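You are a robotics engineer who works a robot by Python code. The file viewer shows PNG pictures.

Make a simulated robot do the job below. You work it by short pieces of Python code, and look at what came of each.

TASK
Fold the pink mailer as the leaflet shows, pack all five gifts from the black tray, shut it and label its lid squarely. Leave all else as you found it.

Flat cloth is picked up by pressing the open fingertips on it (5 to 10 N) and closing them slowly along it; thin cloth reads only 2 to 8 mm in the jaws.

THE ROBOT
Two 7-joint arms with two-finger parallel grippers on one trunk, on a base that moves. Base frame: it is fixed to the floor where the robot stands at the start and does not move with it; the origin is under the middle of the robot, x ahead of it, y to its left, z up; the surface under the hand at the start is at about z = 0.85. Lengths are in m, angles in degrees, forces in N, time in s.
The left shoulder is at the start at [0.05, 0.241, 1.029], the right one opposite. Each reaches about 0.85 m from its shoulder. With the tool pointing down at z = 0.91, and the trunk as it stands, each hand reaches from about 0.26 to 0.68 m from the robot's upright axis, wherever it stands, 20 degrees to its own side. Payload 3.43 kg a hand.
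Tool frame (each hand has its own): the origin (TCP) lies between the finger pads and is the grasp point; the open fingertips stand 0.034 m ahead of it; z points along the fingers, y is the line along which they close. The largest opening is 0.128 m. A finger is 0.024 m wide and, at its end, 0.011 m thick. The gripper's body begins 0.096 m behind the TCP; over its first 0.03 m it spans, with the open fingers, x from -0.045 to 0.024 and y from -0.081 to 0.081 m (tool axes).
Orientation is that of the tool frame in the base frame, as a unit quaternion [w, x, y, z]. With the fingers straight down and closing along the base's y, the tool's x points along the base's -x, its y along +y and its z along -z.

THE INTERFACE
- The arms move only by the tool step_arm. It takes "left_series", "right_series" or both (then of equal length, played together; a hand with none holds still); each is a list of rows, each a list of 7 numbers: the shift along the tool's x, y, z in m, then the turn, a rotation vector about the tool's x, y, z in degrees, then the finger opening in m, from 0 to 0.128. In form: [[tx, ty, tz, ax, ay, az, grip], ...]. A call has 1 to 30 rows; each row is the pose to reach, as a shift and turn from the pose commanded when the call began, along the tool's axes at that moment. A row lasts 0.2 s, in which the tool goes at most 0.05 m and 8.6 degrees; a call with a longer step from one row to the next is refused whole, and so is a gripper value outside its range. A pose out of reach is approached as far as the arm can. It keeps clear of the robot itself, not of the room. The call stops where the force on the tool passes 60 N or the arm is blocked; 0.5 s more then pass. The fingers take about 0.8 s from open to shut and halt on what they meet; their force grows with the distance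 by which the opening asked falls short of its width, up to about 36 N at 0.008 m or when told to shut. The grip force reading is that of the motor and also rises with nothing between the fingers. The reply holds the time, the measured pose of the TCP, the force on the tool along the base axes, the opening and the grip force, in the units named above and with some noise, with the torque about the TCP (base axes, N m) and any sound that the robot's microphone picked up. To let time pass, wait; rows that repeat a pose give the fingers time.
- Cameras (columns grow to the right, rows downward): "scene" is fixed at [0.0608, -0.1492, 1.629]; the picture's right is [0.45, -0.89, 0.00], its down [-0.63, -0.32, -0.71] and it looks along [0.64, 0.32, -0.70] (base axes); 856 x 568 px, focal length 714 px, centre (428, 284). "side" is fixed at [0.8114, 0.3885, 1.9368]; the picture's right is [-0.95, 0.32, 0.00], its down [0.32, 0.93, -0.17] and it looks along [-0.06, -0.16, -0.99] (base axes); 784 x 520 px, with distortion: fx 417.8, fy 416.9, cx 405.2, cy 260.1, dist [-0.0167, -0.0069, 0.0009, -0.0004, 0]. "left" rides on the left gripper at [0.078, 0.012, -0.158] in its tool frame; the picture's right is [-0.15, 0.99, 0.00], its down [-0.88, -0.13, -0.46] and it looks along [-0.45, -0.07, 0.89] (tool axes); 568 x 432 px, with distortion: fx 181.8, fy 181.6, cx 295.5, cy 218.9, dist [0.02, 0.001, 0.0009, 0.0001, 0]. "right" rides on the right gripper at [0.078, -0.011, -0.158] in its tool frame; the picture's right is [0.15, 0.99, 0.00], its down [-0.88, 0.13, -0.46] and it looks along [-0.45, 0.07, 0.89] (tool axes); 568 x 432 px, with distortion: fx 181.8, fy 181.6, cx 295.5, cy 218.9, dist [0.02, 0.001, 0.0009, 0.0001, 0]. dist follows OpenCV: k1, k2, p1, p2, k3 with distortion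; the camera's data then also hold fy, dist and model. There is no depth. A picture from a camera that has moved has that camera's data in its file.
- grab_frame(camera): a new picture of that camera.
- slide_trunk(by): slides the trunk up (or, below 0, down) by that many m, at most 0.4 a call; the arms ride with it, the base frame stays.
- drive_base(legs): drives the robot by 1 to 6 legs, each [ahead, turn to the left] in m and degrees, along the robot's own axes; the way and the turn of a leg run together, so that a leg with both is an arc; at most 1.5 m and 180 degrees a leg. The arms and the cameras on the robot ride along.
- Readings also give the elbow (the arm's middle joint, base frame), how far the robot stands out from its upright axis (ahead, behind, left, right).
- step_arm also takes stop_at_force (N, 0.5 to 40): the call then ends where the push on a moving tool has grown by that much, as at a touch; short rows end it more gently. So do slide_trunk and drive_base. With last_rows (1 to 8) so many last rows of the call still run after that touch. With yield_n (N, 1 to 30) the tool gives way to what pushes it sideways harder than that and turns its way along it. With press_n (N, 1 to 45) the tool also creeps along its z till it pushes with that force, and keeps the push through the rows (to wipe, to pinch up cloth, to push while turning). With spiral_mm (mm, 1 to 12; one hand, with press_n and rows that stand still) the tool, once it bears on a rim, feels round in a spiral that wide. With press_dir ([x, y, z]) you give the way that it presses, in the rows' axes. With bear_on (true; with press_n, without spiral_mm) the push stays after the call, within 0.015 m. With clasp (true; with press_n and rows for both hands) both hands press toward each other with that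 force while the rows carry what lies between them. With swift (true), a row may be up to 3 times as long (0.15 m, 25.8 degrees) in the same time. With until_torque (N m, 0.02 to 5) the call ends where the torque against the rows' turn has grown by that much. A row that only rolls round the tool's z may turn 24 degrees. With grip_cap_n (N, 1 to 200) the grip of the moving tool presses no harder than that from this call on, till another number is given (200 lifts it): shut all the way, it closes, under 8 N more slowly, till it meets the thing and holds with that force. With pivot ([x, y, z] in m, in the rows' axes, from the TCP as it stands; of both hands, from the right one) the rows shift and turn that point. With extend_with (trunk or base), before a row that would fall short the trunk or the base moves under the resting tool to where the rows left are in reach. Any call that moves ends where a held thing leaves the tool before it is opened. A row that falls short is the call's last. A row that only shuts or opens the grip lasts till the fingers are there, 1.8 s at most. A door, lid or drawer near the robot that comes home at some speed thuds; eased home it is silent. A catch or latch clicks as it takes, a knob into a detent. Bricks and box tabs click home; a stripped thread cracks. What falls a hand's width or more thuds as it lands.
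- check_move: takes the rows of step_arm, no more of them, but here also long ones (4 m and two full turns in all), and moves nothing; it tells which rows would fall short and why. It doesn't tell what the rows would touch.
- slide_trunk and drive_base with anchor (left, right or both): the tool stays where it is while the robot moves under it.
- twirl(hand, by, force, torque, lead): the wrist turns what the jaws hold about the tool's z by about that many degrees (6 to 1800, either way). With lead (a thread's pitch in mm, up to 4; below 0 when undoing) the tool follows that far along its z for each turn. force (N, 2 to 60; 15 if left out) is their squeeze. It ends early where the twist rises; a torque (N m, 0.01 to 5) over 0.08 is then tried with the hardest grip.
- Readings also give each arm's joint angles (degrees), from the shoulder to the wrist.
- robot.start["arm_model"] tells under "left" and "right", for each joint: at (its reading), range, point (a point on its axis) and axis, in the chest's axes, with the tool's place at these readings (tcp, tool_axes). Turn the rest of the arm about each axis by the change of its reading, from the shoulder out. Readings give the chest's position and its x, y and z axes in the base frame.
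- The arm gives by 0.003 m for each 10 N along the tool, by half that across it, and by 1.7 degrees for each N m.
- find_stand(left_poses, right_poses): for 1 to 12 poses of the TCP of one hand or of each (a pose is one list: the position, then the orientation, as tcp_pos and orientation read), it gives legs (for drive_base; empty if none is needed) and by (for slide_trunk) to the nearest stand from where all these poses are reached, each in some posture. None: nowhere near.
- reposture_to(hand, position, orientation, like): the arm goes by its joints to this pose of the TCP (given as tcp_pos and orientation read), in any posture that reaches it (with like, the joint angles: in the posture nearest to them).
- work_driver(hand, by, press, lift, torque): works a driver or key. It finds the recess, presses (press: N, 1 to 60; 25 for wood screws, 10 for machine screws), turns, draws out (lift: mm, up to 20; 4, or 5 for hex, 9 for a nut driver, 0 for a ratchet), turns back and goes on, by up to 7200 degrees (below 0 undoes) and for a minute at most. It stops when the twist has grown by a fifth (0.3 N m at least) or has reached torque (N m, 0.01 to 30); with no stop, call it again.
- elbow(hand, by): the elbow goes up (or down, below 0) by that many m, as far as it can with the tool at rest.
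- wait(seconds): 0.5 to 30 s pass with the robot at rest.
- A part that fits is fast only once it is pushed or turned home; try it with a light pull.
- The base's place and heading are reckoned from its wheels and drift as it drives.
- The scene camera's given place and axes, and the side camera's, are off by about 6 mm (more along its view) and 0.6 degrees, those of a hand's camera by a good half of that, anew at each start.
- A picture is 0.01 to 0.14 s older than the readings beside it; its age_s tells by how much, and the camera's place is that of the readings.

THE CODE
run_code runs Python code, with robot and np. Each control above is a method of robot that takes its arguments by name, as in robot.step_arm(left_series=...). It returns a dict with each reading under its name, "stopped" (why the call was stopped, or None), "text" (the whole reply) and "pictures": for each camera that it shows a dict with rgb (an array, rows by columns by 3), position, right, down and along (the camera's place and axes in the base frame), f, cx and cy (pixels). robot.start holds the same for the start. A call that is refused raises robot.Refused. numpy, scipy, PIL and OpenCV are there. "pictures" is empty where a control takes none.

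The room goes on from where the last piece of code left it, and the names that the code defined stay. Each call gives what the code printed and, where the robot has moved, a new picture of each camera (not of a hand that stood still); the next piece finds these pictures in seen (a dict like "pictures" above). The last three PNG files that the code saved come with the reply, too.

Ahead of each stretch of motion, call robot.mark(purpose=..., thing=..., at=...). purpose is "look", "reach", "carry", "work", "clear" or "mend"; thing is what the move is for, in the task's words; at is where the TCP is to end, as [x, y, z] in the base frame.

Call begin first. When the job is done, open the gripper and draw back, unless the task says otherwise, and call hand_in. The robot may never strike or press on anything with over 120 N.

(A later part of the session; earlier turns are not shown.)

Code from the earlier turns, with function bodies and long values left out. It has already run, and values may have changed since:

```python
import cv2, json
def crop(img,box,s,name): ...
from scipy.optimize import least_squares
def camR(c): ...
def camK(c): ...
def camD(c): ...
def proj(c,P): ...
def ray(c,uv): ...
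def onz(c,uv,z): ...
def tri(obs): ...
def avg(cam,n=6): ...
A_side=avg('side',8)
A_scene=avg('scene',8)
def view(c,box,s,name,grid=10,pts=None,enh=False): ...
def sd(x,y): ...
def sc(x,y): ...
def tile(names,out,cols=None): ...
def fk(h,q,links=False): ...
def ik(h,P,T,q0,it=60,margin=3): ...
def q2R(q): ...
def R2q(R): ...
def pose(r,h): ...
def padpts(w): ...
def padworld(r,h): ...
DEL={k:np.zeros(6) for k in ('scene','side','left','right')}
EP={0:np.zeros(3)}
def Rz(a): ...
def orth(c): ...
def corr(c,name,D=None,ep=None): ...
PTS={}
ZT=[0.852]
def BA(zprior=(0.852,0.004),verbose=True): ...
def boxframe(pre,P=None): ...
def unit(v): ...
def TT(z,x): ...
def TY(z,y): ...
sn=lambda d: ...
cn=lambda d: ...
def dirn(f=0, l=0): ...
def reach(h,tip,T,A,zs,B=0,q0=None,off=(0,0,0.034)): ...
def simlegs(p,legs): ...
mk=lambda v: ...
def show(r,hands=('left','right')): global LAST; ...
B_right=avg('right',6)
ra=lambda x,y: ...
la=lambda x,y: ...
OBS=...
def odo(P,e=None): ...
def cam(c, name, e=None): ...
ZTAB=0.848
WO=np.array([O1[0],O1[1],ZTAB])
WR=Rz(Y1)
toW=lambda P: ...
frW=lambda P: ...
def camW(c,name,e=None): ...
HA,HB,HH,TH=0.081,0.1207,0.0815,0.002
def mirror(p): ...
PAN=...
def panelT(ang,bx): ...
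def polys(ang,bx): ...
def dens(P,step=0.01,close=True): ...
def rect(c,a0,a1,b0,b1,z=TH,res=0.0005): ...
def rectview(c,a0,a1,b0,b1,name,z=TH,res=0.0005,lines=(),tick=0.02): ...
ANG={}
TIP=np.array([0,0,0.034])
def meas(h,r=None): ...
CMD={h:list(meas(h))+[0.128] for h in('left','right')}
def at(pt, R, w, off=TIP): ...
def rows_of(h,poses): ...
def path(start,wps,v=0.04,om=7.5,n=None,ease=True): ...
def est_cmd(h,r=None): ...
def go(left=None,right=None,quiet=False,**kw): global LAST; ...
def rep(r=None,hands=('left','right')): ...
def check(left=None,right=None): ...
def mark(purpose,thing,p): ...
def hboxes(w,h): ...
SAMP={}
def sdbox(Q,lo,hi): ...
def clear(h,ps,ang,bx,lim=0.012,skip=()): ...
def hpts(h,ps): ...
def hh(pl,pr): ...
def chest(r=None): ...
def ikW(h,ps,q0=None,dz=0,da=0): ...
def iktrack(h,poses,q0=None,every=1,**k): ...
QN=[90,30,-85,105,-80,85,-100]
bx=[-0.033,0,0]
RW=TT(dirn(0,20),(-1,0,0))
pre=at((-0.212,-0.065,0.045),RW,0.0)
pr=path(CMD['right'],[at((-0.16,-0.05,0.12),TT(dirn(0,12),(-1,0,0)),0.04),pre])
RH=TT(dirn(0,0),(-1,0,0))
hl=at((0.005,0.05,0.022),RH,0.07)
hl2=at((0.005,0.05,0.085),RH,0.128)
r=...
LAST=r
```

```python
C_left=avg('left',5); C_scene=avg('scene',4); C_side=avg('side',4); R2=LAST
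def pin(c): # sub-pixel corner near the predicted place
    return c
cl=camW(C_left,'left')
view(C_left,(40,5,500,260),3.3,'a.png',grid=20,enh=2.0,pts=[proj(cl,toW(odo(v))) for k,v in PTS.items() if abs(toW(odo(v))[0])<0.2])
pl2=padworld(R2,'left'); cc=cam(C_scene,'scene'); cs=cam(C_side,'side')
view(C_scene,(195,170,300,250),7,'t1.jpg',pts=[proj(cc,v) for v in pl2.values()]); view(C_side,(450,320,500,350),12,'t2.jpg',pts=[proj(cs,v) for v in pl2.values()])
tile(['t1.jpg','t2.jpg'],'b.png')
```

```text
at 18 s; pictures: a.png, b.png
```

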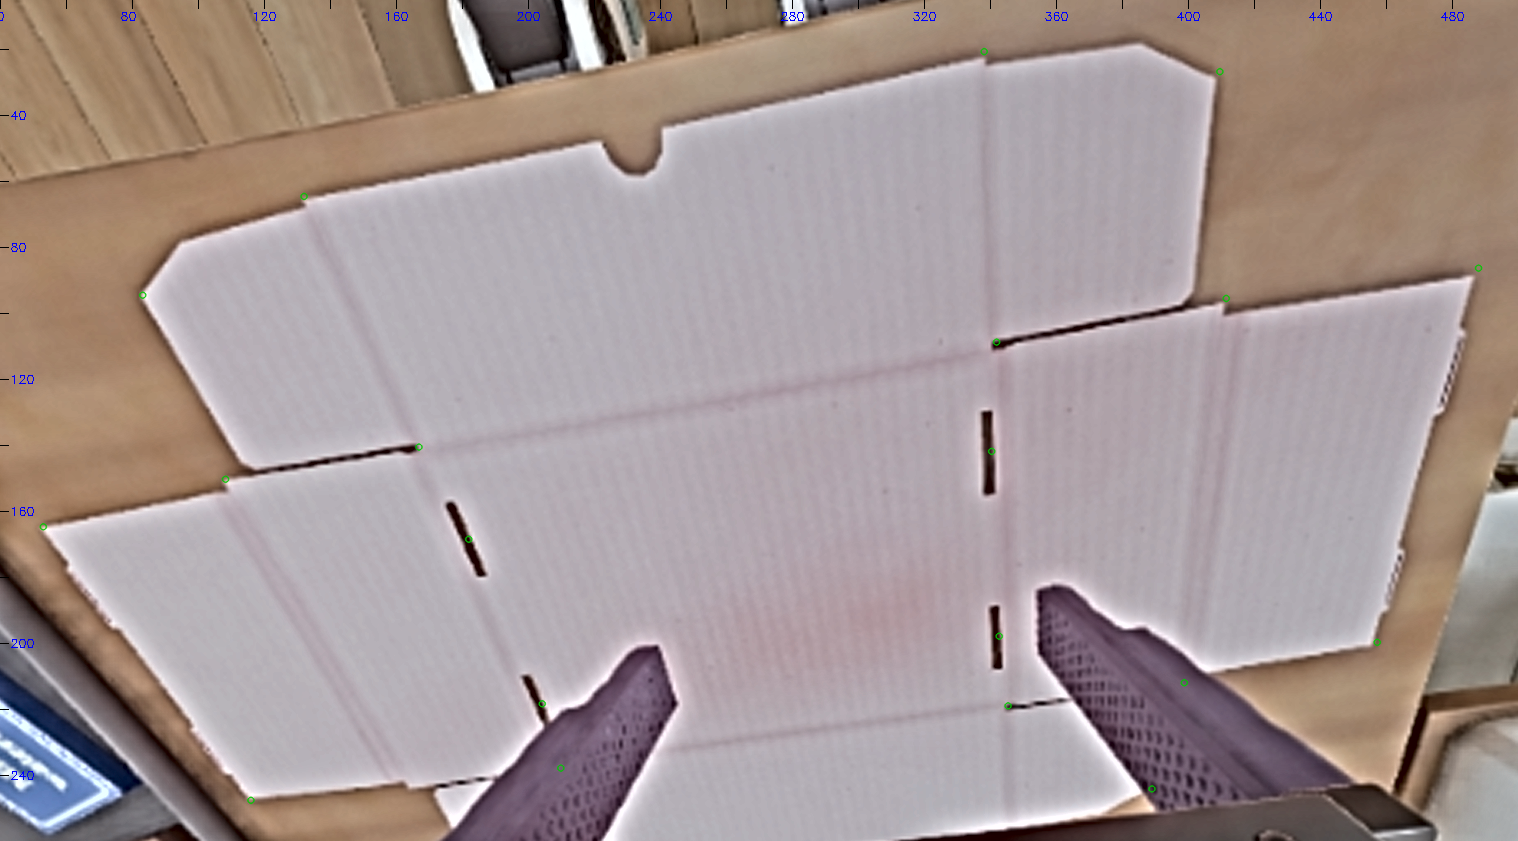

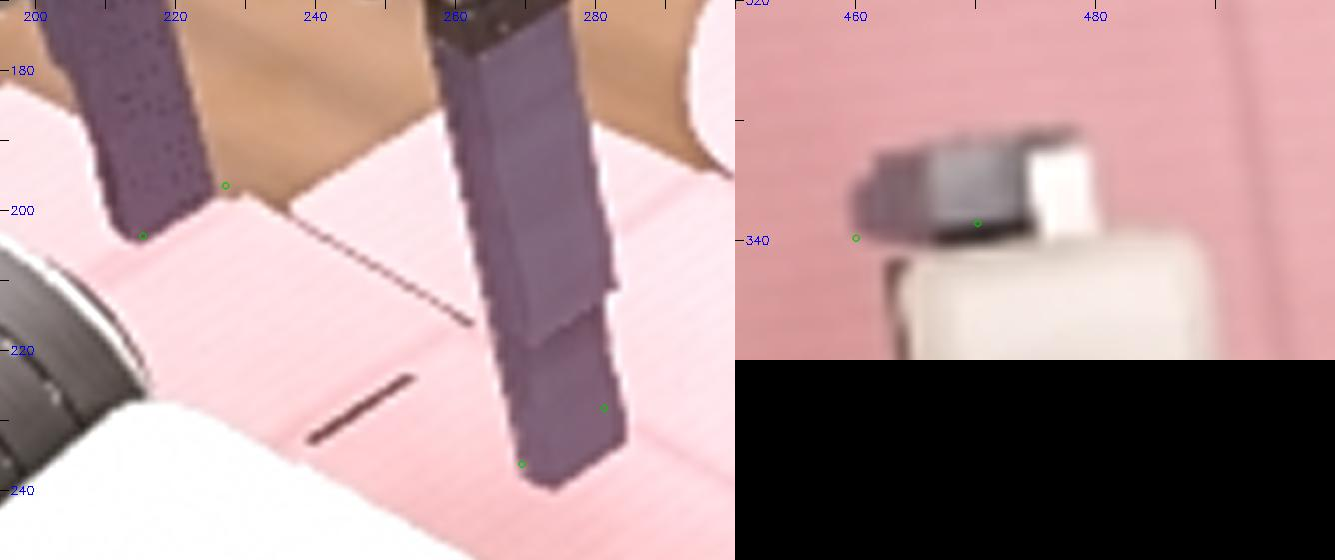

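```python
la=lambda x,y:(40+x/3.3,5+y/3.3)
for k,uv in dict(earFRa=la(142,296),frontTR=la(304,199),frontTL=la(985,57),earFLa=la(1216,77),baseFR=la(418,448),baseFL=la(994,346),baseBL=la(1007,707),slotRF=la(466.5,539),slotLF=la(988,452.5),slotLB=la(996,637),innerLF=la(1474,275),innerLB=la(1374,644),outerLF=la(1224,302),outerRF=la(224,481),innerRF=la(43,527),innerRB=la(251,800)).items():
    OBS.append(('left',C_left,1,'b0_'+k,uv,0.4))
OBS+=[('scene',C_scene,1,pl2[(1,1)],(214.9,204.8),0.5),('scene',C_scene,1,pl2[(-1,1)],(225.8,197.8),0.5),('side',C_side,1,pl2[(-1,-1)],(460.0,339.8),0.6)]
BA()
Po={k:toW(odo(v)) for k,v in PTS.items()}
o,y=boxframe('b0_',Po); print(o,np.degrees(y))
for k in ('baseFL','baseBR','frontTL','frontTR','innerLF','innerRF','lidR','lidL'): print(k,(Po['b0_'+k]*1e3).round(1))
mark('reach','pink mailer base',at((0.005,0.05,TH),RH,0.07))
go(left=path(CMD['left'],[at((0.005,0.05,0.012),RH,0.07)],v=0.03),quiet=True)
r=go(left=path(CMD['left'],[at((0.005,0.05,-0.008),RH,0.07)],v=0.003,ease=False),stop_at_force=4)
```

```text
side 0 29 rms px 0.26 max 1.11 [0.27257188 0.41997387 1.0432    ]
scene 0 26 rms px 0.34 max 1.01 [ 0.42712812 -0.02547387  0.9495    ]
right 0 10 rms px 0.89 max 2.63 [0.42687192 0.10262587 0.9495    ]
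left 0 4 rms px 0.41 max 0.74 [0.27282808 0.29187413 1.0432    ]
right 1 16 rms px 0.21 max 0.47 b0_earFLa
left 1 8 rms px 0.26 max 0.65 b0_earFLa
side 1 3 rms px 0.49 max 0.92 [0.53875387 0.77343715 1.1234    ]
scene 1 2 rms px 0.22 max 0.42 [0.68058717 0.5540614  1.0291    ]
left 1 16 rms px 0.16 max 0.35 b0_frontTL
scene 1 2 rms px 0.68 max 0.91 [0.74525263 0.56725061 0.93472503]
side 1 1 rms px 0.18 max 0.21 [0.71926206 0.44181523 0.93447022]
z 0.8505131867614519 EP {0: array([0., 0., 0.]), 1: array([-18.9 ,   0.92,  -0.24])}
scene [-1.2 -0.4 -8.9] [-0.33  0.5  -0.21]
side [-0.3  2.3  3.9] [-0.37  0.51 -0.04]
left [-0.7  2.7 -1.9] [ 0.06  0.4  -0.37]
right [-0.   0.6  4.1] [ 0.19  0.2  -0.07]
[ 0.00062393 -0.00034926  0.0025058 ] -0.16253369785943936
baseFL [-80.  121.1   2.6]
baseBR [  81.3 -121.9    2.5]
frontTL [-161.4  120.7    2.4]
frontTR [-162.3 -120.     2.7]
innerLF [-72.3 295.2   2.4]
innerRF [ -74.3 -294.9    2.5]
lidR [ 318.3 -113.9    2.4]
lidL [319.  112.4   2.5]
t 21.1 stopped: stopped in row 5 (left hand): the force on the tool changed by as much as was asked; the commanded pose now lies on the row's line, as far along as the tool got
  left tip [ 5.  50.4  5.2] F [-0.8  0.9  0.3] M [-0.04 -0.03 -0.01] w 0.0697 0.0 dev [0. 0. 0.] [ 0.1  0.  -0.1] q [  95   19  -95   83  -85   88 -118]
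  > left joints allow a turn about the tool's z of: [50.0, -290.0]
  > stopped in row 5 (left hand): the force on the tool changed by as much as was asked; the commanded pose now lies on the row's line, as far along as the tool got
at 21 s; pictures: scene, left, side
```

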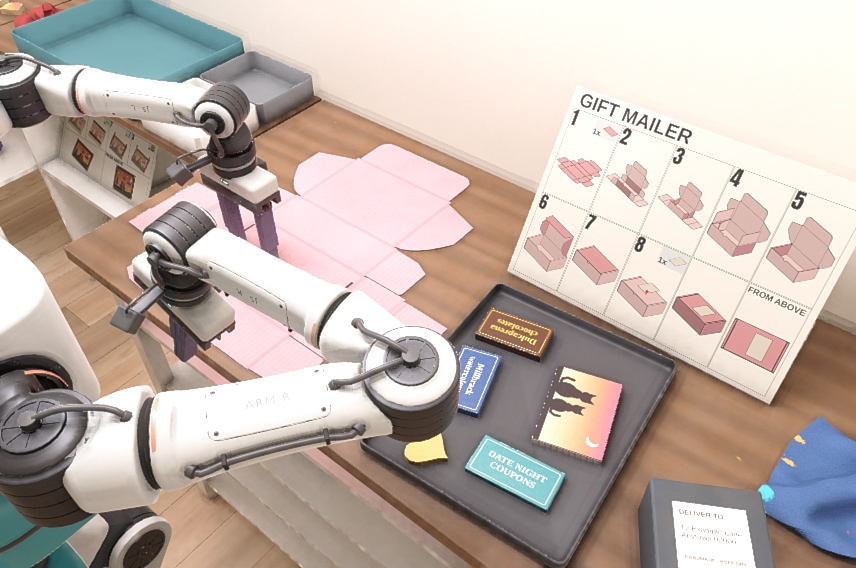

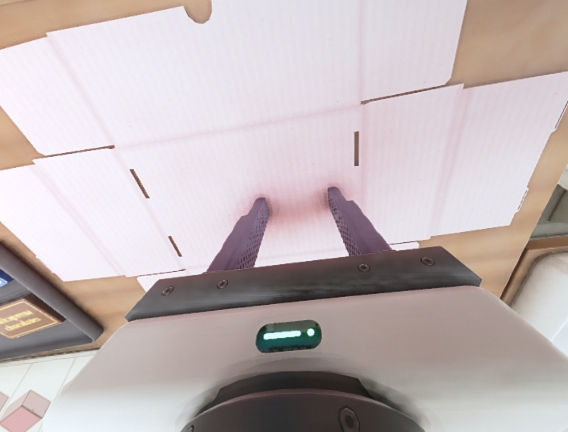

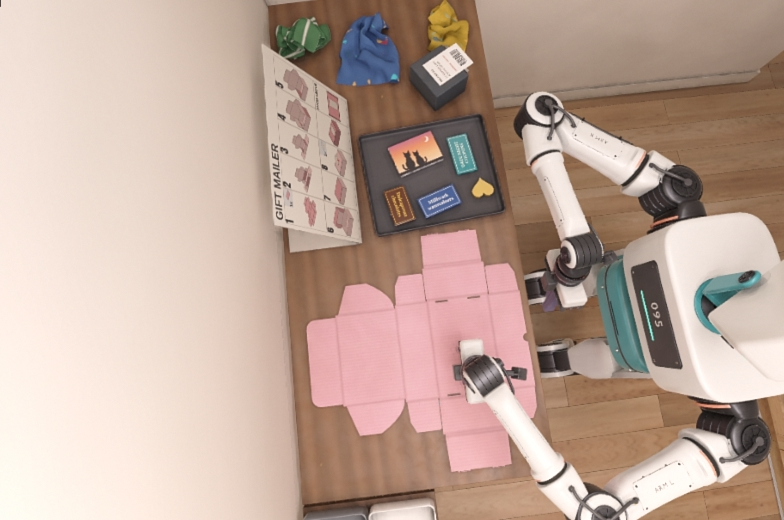

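```python
P,R,w=CMD['left']; P=P.copy()
tgt=(P+[-0.036,0,0],RH,0.07)
mark('work','pink mailer',tgt)
ps=[(P,RH,0.07)]*3+path((P,RH,0.07),[tgt],v=0.008)+[tgt]*2
r=go(left=ps,press_n=9,bear_on=True)
```

```text
t 23.6 stopped: None
  left tip [-28.3  50.3   5.9] F [ 2.5 -0.3  8.6] M [ 0.02 -0.04 -0.01] w 0.0697 0.2 dev [0. 0. 0.] [-0.1 -0.5 -0.1] q [  96   22  -95   93  -85   87 -111]
  > left_mean force: [3.15, -0.76, 9.11]
  > left_still pressing with: 9
  > right_mean force: [0.2, -0.05, 0.11]
  > left joints allow a turn about the tool's z of: [60.0, -280.0]
at 24 s; pictures: scene, left, side
```

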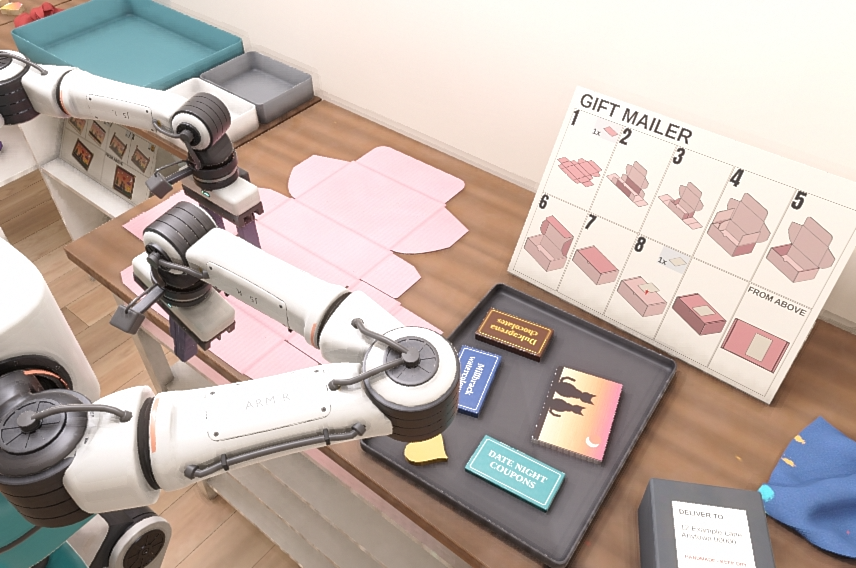

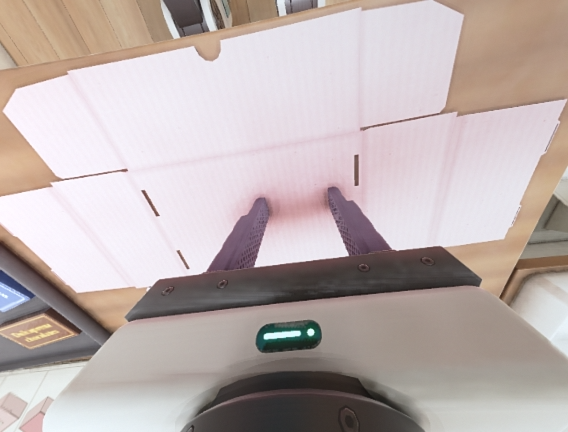

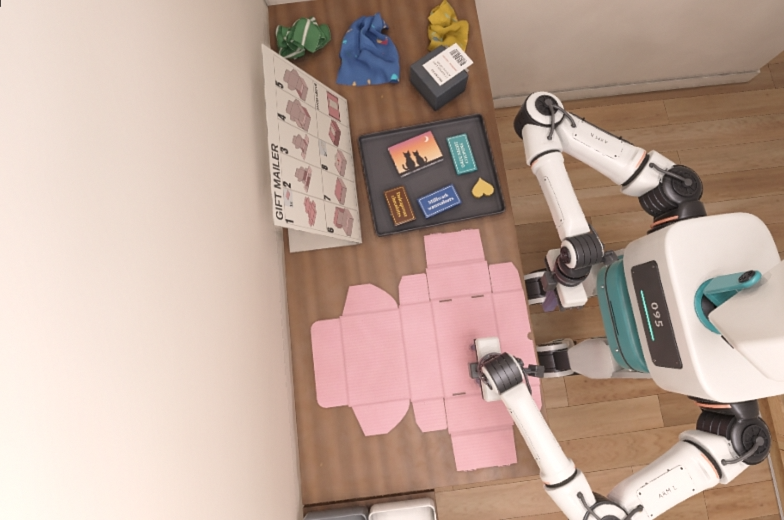

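```python
from scipy.ndimage import map_coordinates
def edge_samples(names,step=0.008):
    E=[]
    for n in names:
        o=np.array(PAN[n][3]); c=o.mean(0)
        for i in range(len(o)):
            p,q=o[i],o[(i+1)%len(o)]; L=np.linalg.norm(q-p)
            if L<0.03: continue
            d=(q-p)/L; nn=np.array([d[1],-d[0]]); nn*=np.sign(nn@(p-c))
            for s in np.arange(0.006,L-0.005,step):
                x=p+d*s
                if n.startswith('in') and abs(nn[1])>0.9 and 0.02<abs(x[0])<0.064: continue
                if n=='front' and abs(x[1])<0.015: continue
                y=(x+nn*0.004)*1e3
                if any(cv2.pointPolygonTest((np.array(PAN[m][3])*1e3).astype(np.float32),(float(y[0]),float(y[1])),False)>=0 for m in PAN if m!=n): continue
                E.append((n,np.r_[x,0],np.r_[nn,0]))
    return E
def fit(cams,names,free,ang,bx,rng=(8,4,2.5),prn=True,anybg=False):
    ang=dict(ang); bx=list(bx); E=edge_samples(names)
    def setp(x):
        a=dict(ang); b=list(bx)
        for k,v in zip(free,x):
            if k in('a','b'): b['ab'.index(k)]=v/1e3
            elif k=='yaw': b[2]=v
            else: a[k]=v
        return a,b
    x=np.array([bx['ab'.index(k)]*1e3 if k in('a','b') else bx[2] if k=='yaw' else ang.get(k,0) for k in free],float)
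    def pts(x,d=0):
        T=panelT(*setp(x)); return np.array([T[n][0]@(p+d*nn)+T[n][1] for n,p,nn in E])
    def tang(x):
        T=panelT(*setp(x)); return np.array([T[n][0]@np.array([-nn[1],nn[0],0]) for n,p,nn in E])
    for rg in rng:
        X=pts(x); Xo=pts(x,0.002); Xt=X+0.002*tang(x); M=[]
        for c in cams:
            u=proj(c,X); t=proj(c,Xt)-u; nn=np.c_[t[:,1],-t[:,0]]; nn/=np.linalg.norm(nn,axis=1)[:,None]+1e-9; nn*=np.sign(((proj(c,Xo)-u)*nn).sum(1))[:,None]
            s=np.arange(-rg-2.5,rg+2.51,0.25); Q=u[:,None,:]+s[None,:,None]*nn[:,None,:]; im=c['rgb'].astype(float)
            V=np.stack([map_coordinates(im[...,k],[Q[...,1],Q[...,0]],order=1,cval=0) for k in range(3)],-1)
            G=V[:,:-4,2]-V[:,4:,2] if not anybg else np.linalg.norm(V[:,:-4]-V[:,4:],axis=2); G[:,:8]=0; G[:,-8:]=0; j=G.argmax(1); ok=[]; off=[]
            front=((X-c['position'])@c['along'])>0.02
            for i,k in enumerate(j):
                a_=V[i,max(k-6,0)]; b_=V[i,min(k+10,len(s)-1)]
                good=front[i] and G[i,k]>(12 if not anybg else 8) and a_[0]-a_[1]>5 and a_[2]>a_[1]-7 and a_[0]>140 and (anybg or b_[0]-b_[2]>28) and b_.sum()>0
                g=np.maximum(G[i,max(k-4,0):k+5]-0.5*G[i,k],0); ok.append(good); off.append((g*s[max(k-4,0)+2:k+7][:len(g)]).sum()/(g.sum()+1e-9))
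            ok=np.array(ok); M.append((c,ok,nn[ok],(u+np.array(off)[:,None]*nn)[ok]))
        f=lambda x:np.concatenate([((proj(c,X_[ok])-q)*nn).sum(1) for X_ in [pts(x)] for c,ok,nn,q in M if ok.any()])
        s_=least_squares(f,x,loss='cauchy',f_scale=0.3*rg); x=s_.x
    if prn: print('fit',{k:round(float(v),2) for k,v in zip(free,x)},'n',[int(m[1].sum()) for m in M],'med res',np.median(abs(s_.fun)).round(2))
    return setp(x)
def cams_now(names=('scene','side','left','right'),n=2): return {k:camW(avg(k,n),k) for k in names}
Cn=cams_now()
for k in ('scene','side','left'): fit([Cn[k]],list(PAN),['a','b','yaw'],ANG,[-0.011,0,0])
ANG,BX=fit([Cn[k] for k in('scene','side','left')],list(PAN),['a','b','yaw'],ANG,[-0.011,0,0])
for k,c in (('scene',A_scene),('side',A_side),('left',C_left),('right',B_right)): fit([camW(c,k)],list(PAN),['a','b','yaw'],ANG,[0,0,0])
```

```text
fit {'a': -9.35, 'b': 1.16, 'yaw': 0.41} n [149] med res 0.41
fit {'a': -10.4, 'b': -0.58, 'yaw': 0.34} n [203] med res 0.31
fit {'a': -10.72, 'b': 1.28, 'yaw': 0.3} n [49] med res 0.29
fit {'a': -10.28, 'b': 0.79, 'yaw': 0.32} n [148, 203, 52] med res 0.48
fit {'a': 1.81, 'b': 2.18, 'yaw': -0.15} n [178] med res 0.35
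fit {'a': 0.93, 'b': -0.0, 'yaw': -0.18} n [215] med res 0.31
fit {'a': 0.19, 'b': -0.06, 'yaw': -0.25} n [104] med res 0.64
fit {'a': 0.69, 'b': -0.48, 'yaw': -0.15} n [120] med res 0.3
at 24 s; pictures: none, as the robot has not moved
```

```python
P0_=meas('left')[0].copy()
P,R,w=CMD['left']; P=P.copy()
tgt=(P+[-0.026,0,0],RH,0.07)
mark('work','pink mailer',tgt)
r=go(left=path((P,RH,0.07),[tgt],v=0.005)+[tgt]*2,press_n=14,bear_on=True)
print('hand moved',(meas('left')[0]-P0_)*1e3)
Cn=cams_now()
ANG,BX=fit([Cn[k] for k in('scene','side','left')],list(PAN),['a','b','yaw'],ANG,[-0.028,0,0.3],rng=(10,6,3,2))
```

```text
t 25.8 stopped: None
  left tip [-52.   49.5   4. ] F [ 6.2  1.4 16. ] M [ 0.06 -0.05 -0.05] w 0.0697 0.0 dev [0. 0. 0.] [-0.1 -0.6 -0.1] q [  96   24  -94   99  -86   87 -106]
  > left_mean force: [5.9, -0.49, 12.98]
  > left_still pressing with: 14
  > right_mean force: [0.3, 0.09, -0.16]
  > left joints allow a turn about the tool's z of: [60.0, -280.0]
hand moved [-23.80475694  -0.8908126   -1.9       ]
fit {'a': -24.81, 'b': 0.45, 'yaw': 0.81} n [150, 191, 61] med res 0.49
at 26 s; pictures: scene, left, side
```

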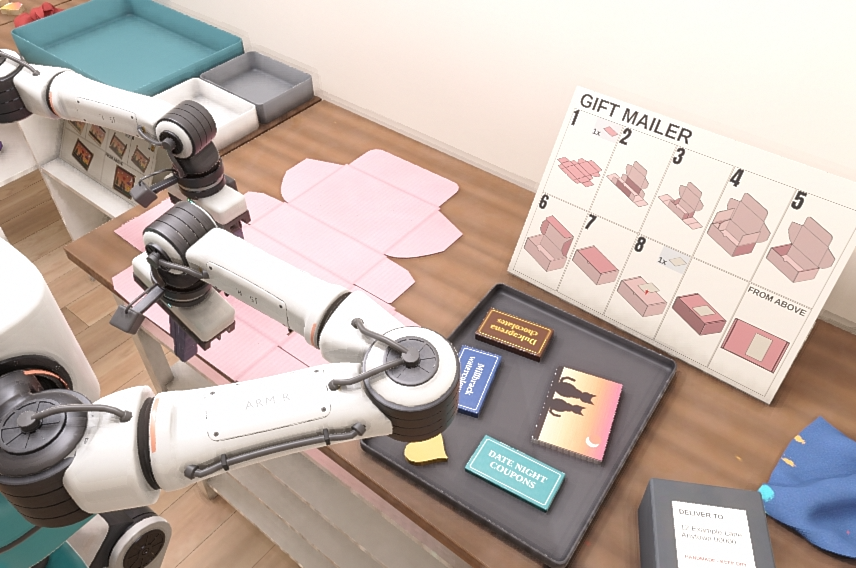

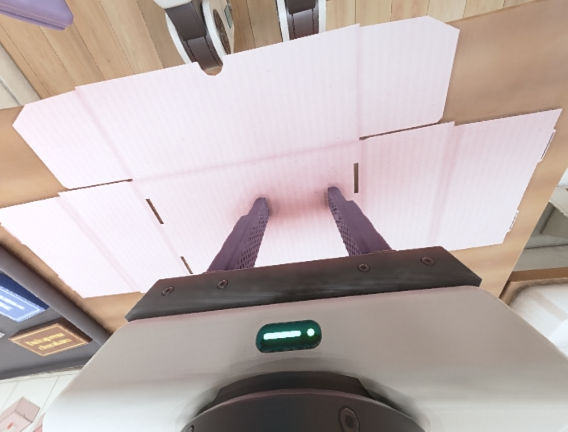

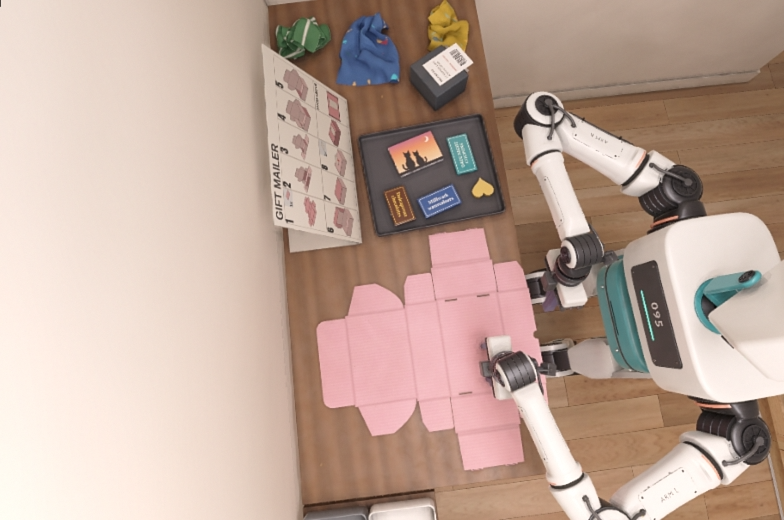

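```python
BA(zprior=(0.8528,0.0005),verbose=False); print(ZT,DEL,EP)
dz=0.8508-ZTAB; ZTAB=0.8508; WO[2]=ZTAB
for h in CMD: CMD[h][0]=CMD[h][0]-[0,0,dz]
Cn=cams_now(n=3)
for k in ('scene','side','left'): fit([Cn[k]],list(PAN),['a','b','yaw'],ANG,BX)
ANG,BX=fit([Cn[k] for k in('scene','side','left')],list(PAN),['a','b','yaw'],ANG,BX)
def ov(c,box,s,name,ang=None,bx=None,extra=(),enh=False,names=None,grid=20):
    Pn=polys(ANG if ang is None else ang,BX if bx is None else bx); L=[]
    for n,P in Pn.items():
        if names and n not in names: continue
        Q=dens(P); Q=Q[((Q-c['position'])@c['along'])>0.03]
        if len(Q)>1:
            u=proj(c,Q); u=u[(abs(u)<3000).all(1)]
            if len(u)>1: L.append(u)
    view(c,box,s,name,grid=grid,pts=L+[proj(c,e) for e in extra],enh=enh)
rectview(Cn['left'],-0.215,-0.14,-0.2,0.24,'t1.jpg',res=0.0003,lines=[polys(ANG,BX)['front']],tick=0.01)
rectview(Cn['side'],-0.215,-0.14,-0.2,0.24,'t2.jpg',res=0.0003,lines=[polys(ANG,BX)['front']],tick=0.01)
ov(Cn['right'],(160,170,440,290),5,'t3.jpg',names=['front','earFR','earFL'])
tile(['t1.jpg','t2.jpg','t3.jpg'],'a.png',1)
```

```text
[np.float64(0.8519545351601484)] {'scene': array([-0.00121237,  0.00031173, -0.00757493, -0.00654132,  0.00867206,
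       -0.00401944]), 'side': array([-0.00064605,  0.00212099,  0.00532047, -0.00718012,  0.00782299,
       -0.00073789]), 'left': array([-0.00097426,  0.00279101, -0.00277313,  0.00145475,  0.00707663,
       -0.00623429]), 'right': array([-0.00010017,  0.00068233,  0.00341444,  0.00369849,  0.00365746,
       -0.00113819])} {0: array([0., 0., 0.]), 1: array([-1.95298000e-02,  8.90620735e-05, -4.54402055e-03])}
fit {'a': -26.05, 'b': -0.2, 'yaw': 0.88} n [150] med res 0.2
fit {'a': -26.11, 'b': -0.96, 'yaw': 0.8} n [191] med res 0.2
fit {'a': -24.32, 'b': -0.93, 'yaw': 0.83} n [75] med res 0.75
fit {'a': -25.59, 'b': -0.74, 'yaw': 0.89} n [151, 191, 74] med res 0.32
at 26 s; pictures: a.png
```

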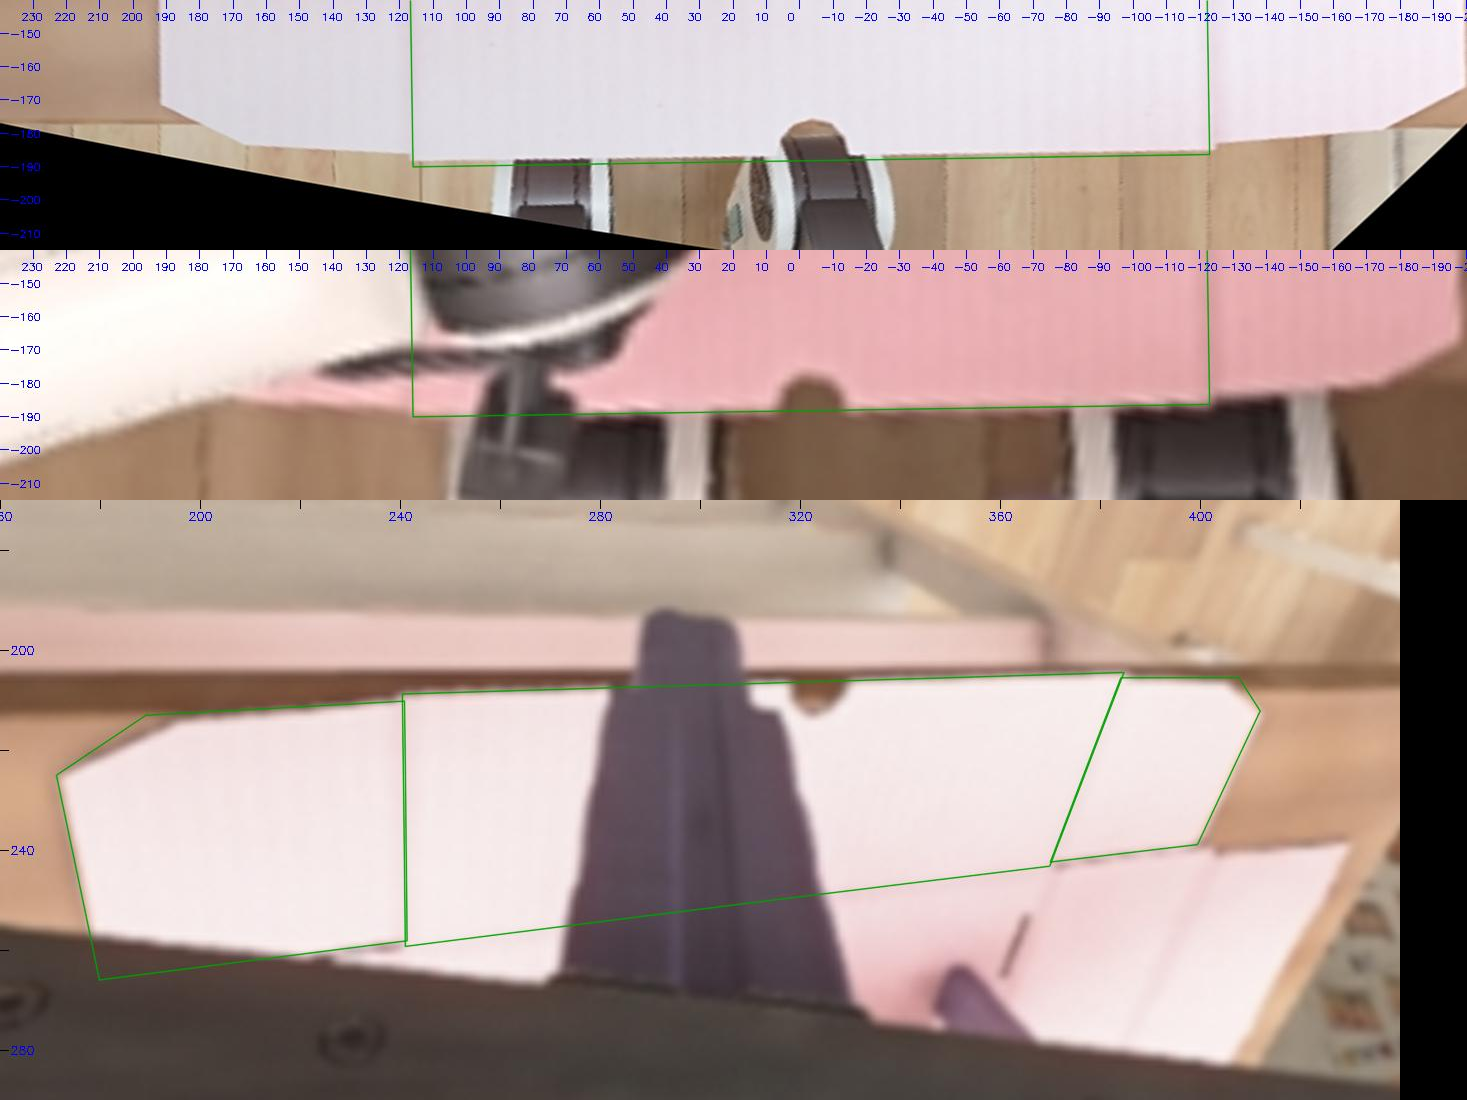

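```python
for s,n in((1,'L'),(-1,'R')):
    for e,g in(('earF',-1),('earB',1)):
        o=[(g*.083,s*.119),(g*.083,s*.1955),(g*.1445,s*.1955),(g*.157,s*.168),(g*.160,s*.119)]
        PAN[e+n]=PAN[e+n][:3]+(o,)
def resample():
    for n in PAN:
        o=np.array(PAN[n][3]); g=np.mgrid[o[:,0].min():o[:,0].max():0.006,o[:,1].min():o[:,1].max():0.006].reshape(2,-1).T
        g=g[[cv2.pointPolygonTest((o*1e3).astype(np.float32),(float(x*1e3),float(y*1e3)),False)>0 for x,y in g]]
        g=np.vstack([g,dens(o,0.003)]); SAMP[n]=np.c_[g,np.zeros(len(g))]
resample()
def bat(pt,R,w,off=TIP,bx=None):
    bx=bx or BX; Rb=Rz(np.radians(bx[2])); return at(Rb@np.array(pt,float)+[bx[0],bx[1],0],Rb@R,w,off)
def inB(P,bx=None):
    bx=bx or BX; return (np.asarray(P)-[bx[0],bx[1],0])@Rz(np.radians(bx[2]))
OF=(-0.012,0,0.034); bw=-0.075; L=HH
arc=[]
for th in [0,4,9,15,22,30,38,46,54,62]:
    arc.append(bat((-HA-(L-0.0012)*cn(th)-0.001*sn(th),bw,-0.018+1.1*L*sn(th)),RW,0,OF))
for th,z in [(70,.060),(78,.058),(86,.056)]: arc.append(bat((-HA-L*cn(th)-0.001,bw,z),RW,0,OF))
for th in [96,104,110,112,112,112,112]: arc.append(bat((-HA-0.001+0.051*np.tan(np.radians(th-90)),bw,0.055),RW,0,OF))
app=path(CMD['right'],[bat((-HA-L-0.006,bw,0.0),RW,0,OF),bat((-HA-L-0.003,bw,-0.018),RW,0,OF)],v=0.025)
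hl=(meas('left')[0],RH,0.07)
print(len(app),len(arc),[hh(hl,p) for p in arc[-8:]],clear('left',hl,{'front':112},BX,skip=('base',)))
if min(hh(hl,p) for p in arc)>10:
    mark('work','pink mailer front wall',arc[-1])
    r=go(right=app+arc)
```

```text
5 20 [34, 26, 23, 22, 22, 22, 22, 22] [('front', 'fin-', 10.7)]
t 30.9 stopped: None
  right tip [-98.6 -76.8  54.4] F [-0.5 -0.2  0.5] M [0.02 0.   0.01] w 0.0001 27.9 dev [-0.5  0.  -0.8] [0.1 0.4 0.1] q [  89   42  -80  116  -80   80 -105]
  > left_mean force: [4.8, -0.57, 13.44]
  > left_still pressing with: 14
  > right_mean force: [-0.19, 0.16, -0.1]
  > right joints allow a turn about the tool's z of: [280.0, -60.0]
at 31 s; pictures: scene, right, side
```

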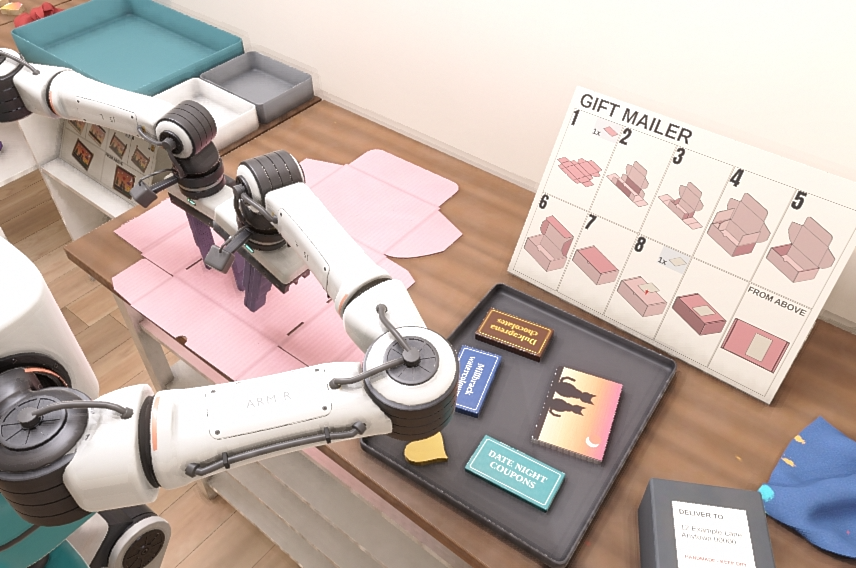

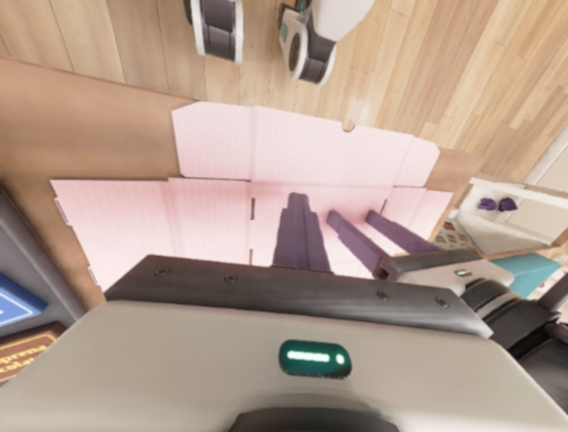

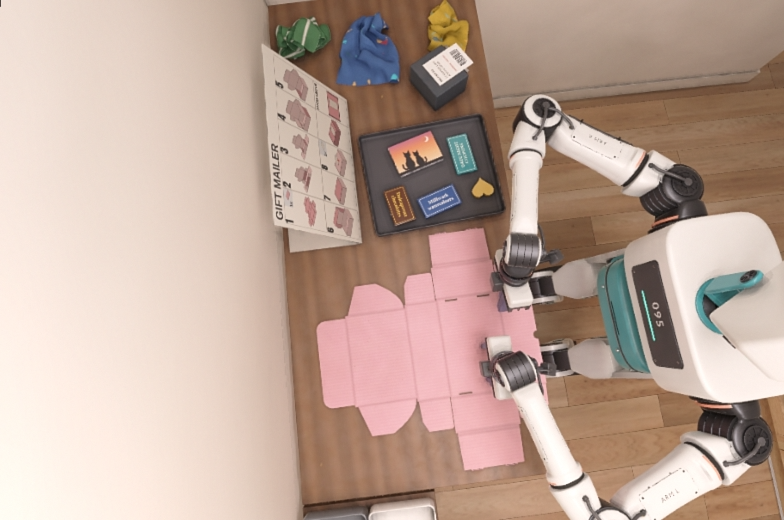

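```python
Cn=cams_now(n=3)
for k in ('scene','side','left','right'): fit([Cn[k]],list(PAN),['a','b','yaw','front'],ANG,BX)
ANG,BX=fit([Cn[k] for k in('scene','side','left','right')],list(PAN),['a','b','yaw','front'],ANG,BX)
P,R=meas('right')
def fingerlines(h,r=None,w=None):
    P,R=meas(h,r); w=(r or LAST)[h+'_width'] if w is None else w; o=[]
    for g in(1,-1):
        o.append(np.array([[-.012,g*w/2,-.03],[-.012,g*w/2,.034],[.012,g*w/2,.034],[.012,g*w/2,-.03]])@R.T+P)
        o.append(np.array([[-.012,g*w/2,.034],[-.012,g*(w/2+.011),.034],[.012,g*(w/2+.011),.034],[.012,g*w/2,.034]])@R.T+P)
    return o
ov(Cn['scene'],(100,230,340,400),5,'t1.jpg',extra=fingerlines('right'))
ov(Cn['left'],(0,0,300,230),3.7,'t2.jpg',extra=fingerlines('right'))
tile(['t1.jpg'],'a.png'); tile(['t2.jpg'],'b.png')
print([ (inB(p[0]+p[1]@OF)*1e3).round(1).tolist() for p in app+arc[:5]])
```

```text
fit {'a': -26.22, 'b': -0.4, 'yaw': 0.91, 'front': 0.04} n [137] med res 0.16
fit {'a': -26.27, 'b': -1.06, 'yaw': 0.88, 'front': 0.14} n [185] med res 0.17
fit {'a': -24.58, 'b': -1.65, 'yaw': 0.89, 'front': 2.75} n [77] med res 0.5
fit {'a': -24.32, 'b': 0.1, 'yaw': 0.77, 'front': -0.04} n [89] med res 0.16
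fit {'a': -25.7, 'b': -0.12, 'yaw': 0.86, 'front': -0.41} n [137, 184, 67, 92] med res 0.31
[[-174.4, -65.2, 36.7], [-171.9, -71.9, 21.3], [-169.0, -75.6, 4.2], [-166.4, -75.7, -12.0], [-165.4, -75.7, -18.0], [-161.2, -75.7, -18.0], [-161.0, -75.7, -11.7], [-160.3, -75.7, -4.0], [-158.7, -75.7, 5.2], [-155.7, -75.7, 15.6]]
at 31 s; pictures: a.png, b.png
```

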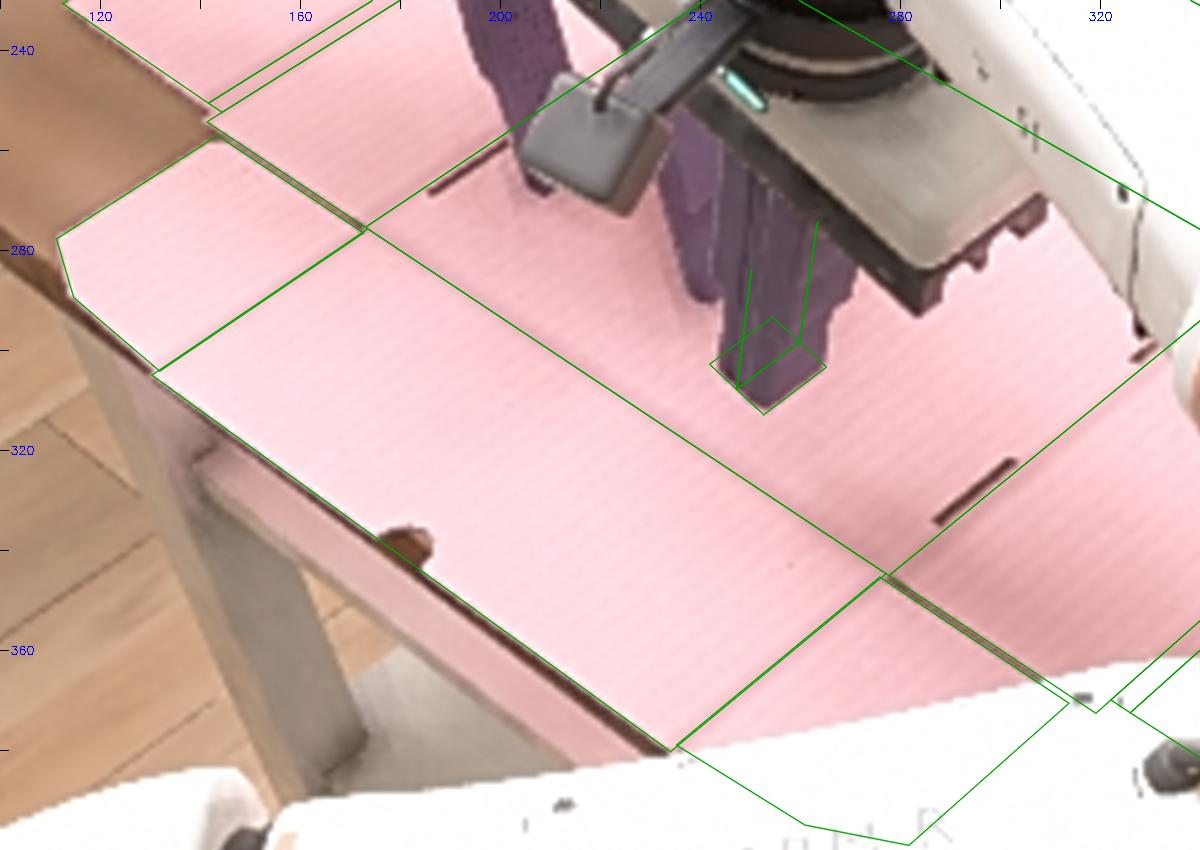

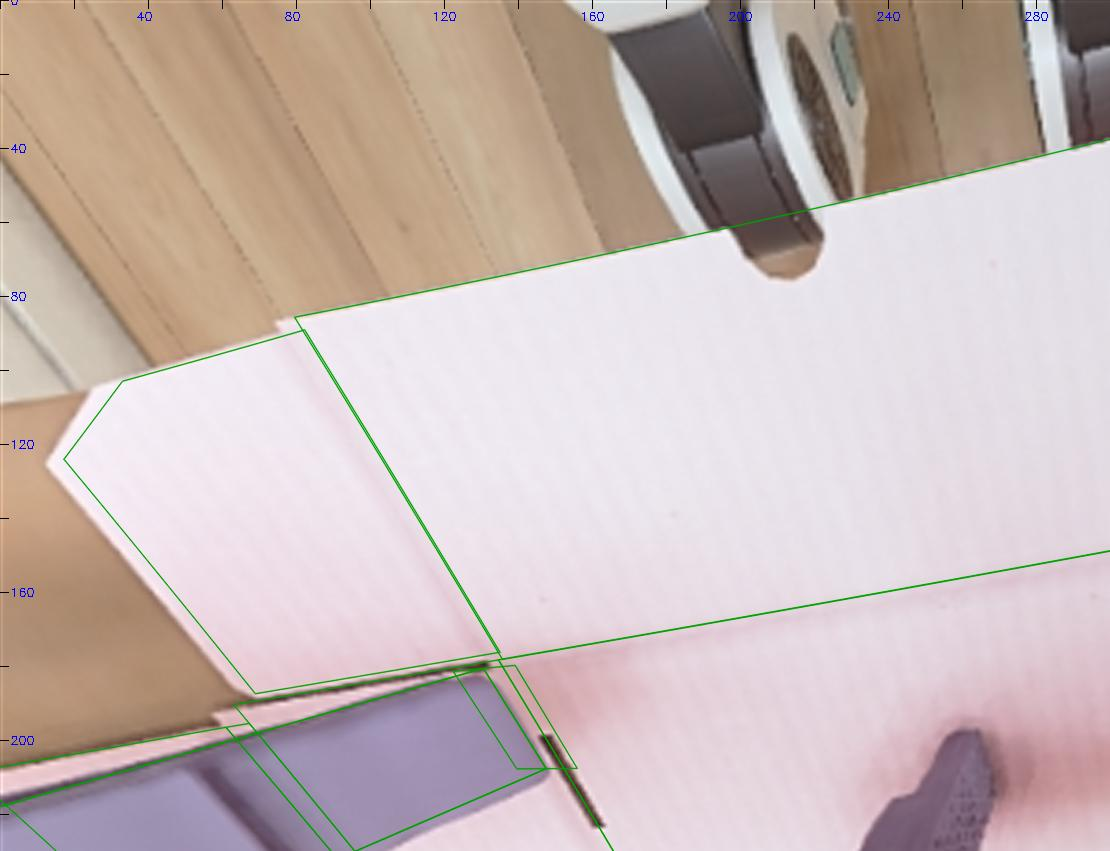

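```python
BX[0]=-0.0246
e0=bat((-HA-L-0.006,bw,-0.024),RW,0,OF)
mark('mend','pink mailer front wall',e0)
go(right=path(CMD['right'],[bat((-0.15,bw,0.045),RW,0,OF),bat((-HA-L-0.009,bw,0.015),RW,0,OF),e0],v=0.03),quiet=True)
r=go(right=path(CMD['right'],[bat((-HA-L+0.005,bw,-0.024),RW,0,OF)],v=0.002,ease=False),stop_at_force=3)
P,R=meas('right'); print(inB(P+R@OF)*1e3)
```

```text
t 34.6 stopped: stopped in row 6 (right hand): the force on the tool changed by as much as was asked; the commanded pose now lies on the row's line, as far along as the tool got
  right tip [-199.9  -78.   -22.9] F [ 0.9 -0.1  0.1] M [-0.    0.01  0.  ] w 0.0001 28.2 dev [0. 0. 0.] [0.1 0.4 0.2] q [ 83  47 -89 138 -97  70 -89]
  > left_still pressing with: 14
  > right joints allow a turn about the tool's z of: [260.0, -80.0]
  > stopped in row 6 (right hand): the force on the tool changed by as much as was asked; the commanded pose now lies on the row's line, as far along as the tool got
[-164.40840507  -75.16788265  -23.00585164]
at 35 s; pictures: scene, right, side
```

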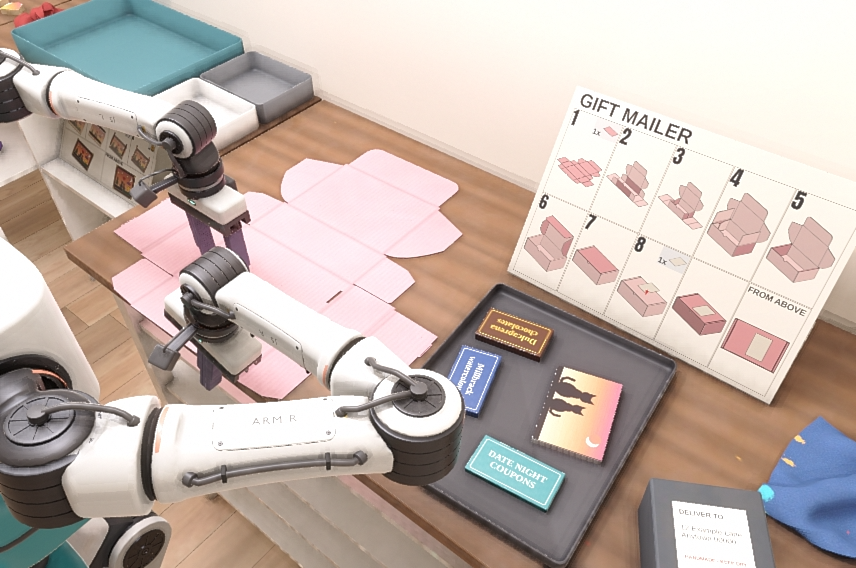

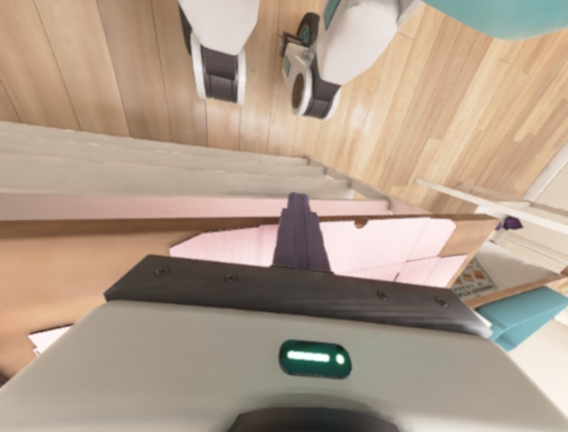

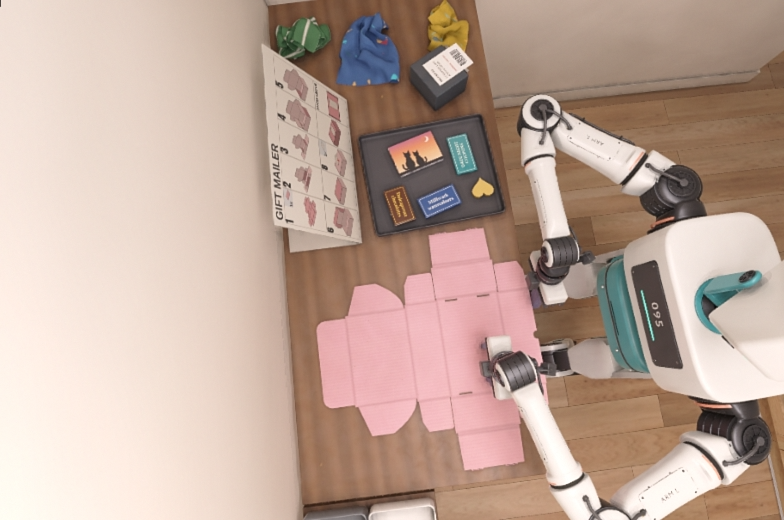

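```python
def pdir(h,d): return [float(x) for x in CMD[h][1].T@Rz(np.radians(BX[2]))@unit(d)]
P0_=CMD['right'][0].copy(); R_=CMD['right'][1]; Rb=Rz(np.radians(BX[2]))
ps=[(P0_+Rb@[0.001,0,0],R_,0)]*3+[(P0_+Rb@[0.001+L*(1-cn(th)),0,L*sn(th)],R_,0) for th in (2,5,8,12,16,20,23,23,23,23)]
mark('work','pink mailer front wall',ps[-1])
r=go(right=ps,press_n=6,press_dir=pdir('right',(1,0,0)))
P,R=meas('right'); print(inB(P+R@OF)*1e3)
Cn=cams_now(n=2)
fit([Cn[k] for k in('scene','side','left','right')],list(PAN),['a','b','yaw','front'],{'front':20},BX)
```

```text
t 37.4 stopped: None
  right tip [-195.3  -78.7    7.3] F [-6.5 -2.9 -1.5] M [-0.03  0.18  0.05] w 0.0001 27.8 dev [0. 0. 0.] [-0.1  0.9  0.5] q [ 86  46 -85 136 -89  73 -90]
  > left_mean force: [5.21, -0.06, 14.24]
  > left_still pressing with: 14
  > right_mean force: [-5.46, -0.22, -1.87]
  > right joints allow a turn about the tool's z of: [260.0, -80.0]
[-159.84505332  -75.89147015    7.15783709]
fit {'a': -23.73, 'b': 0.62, 'yaw': 1.99, 'front': 11.41} n [169, 198, 77, 66] med res 0.27
at 37 s; pictures: scene, right, side
```

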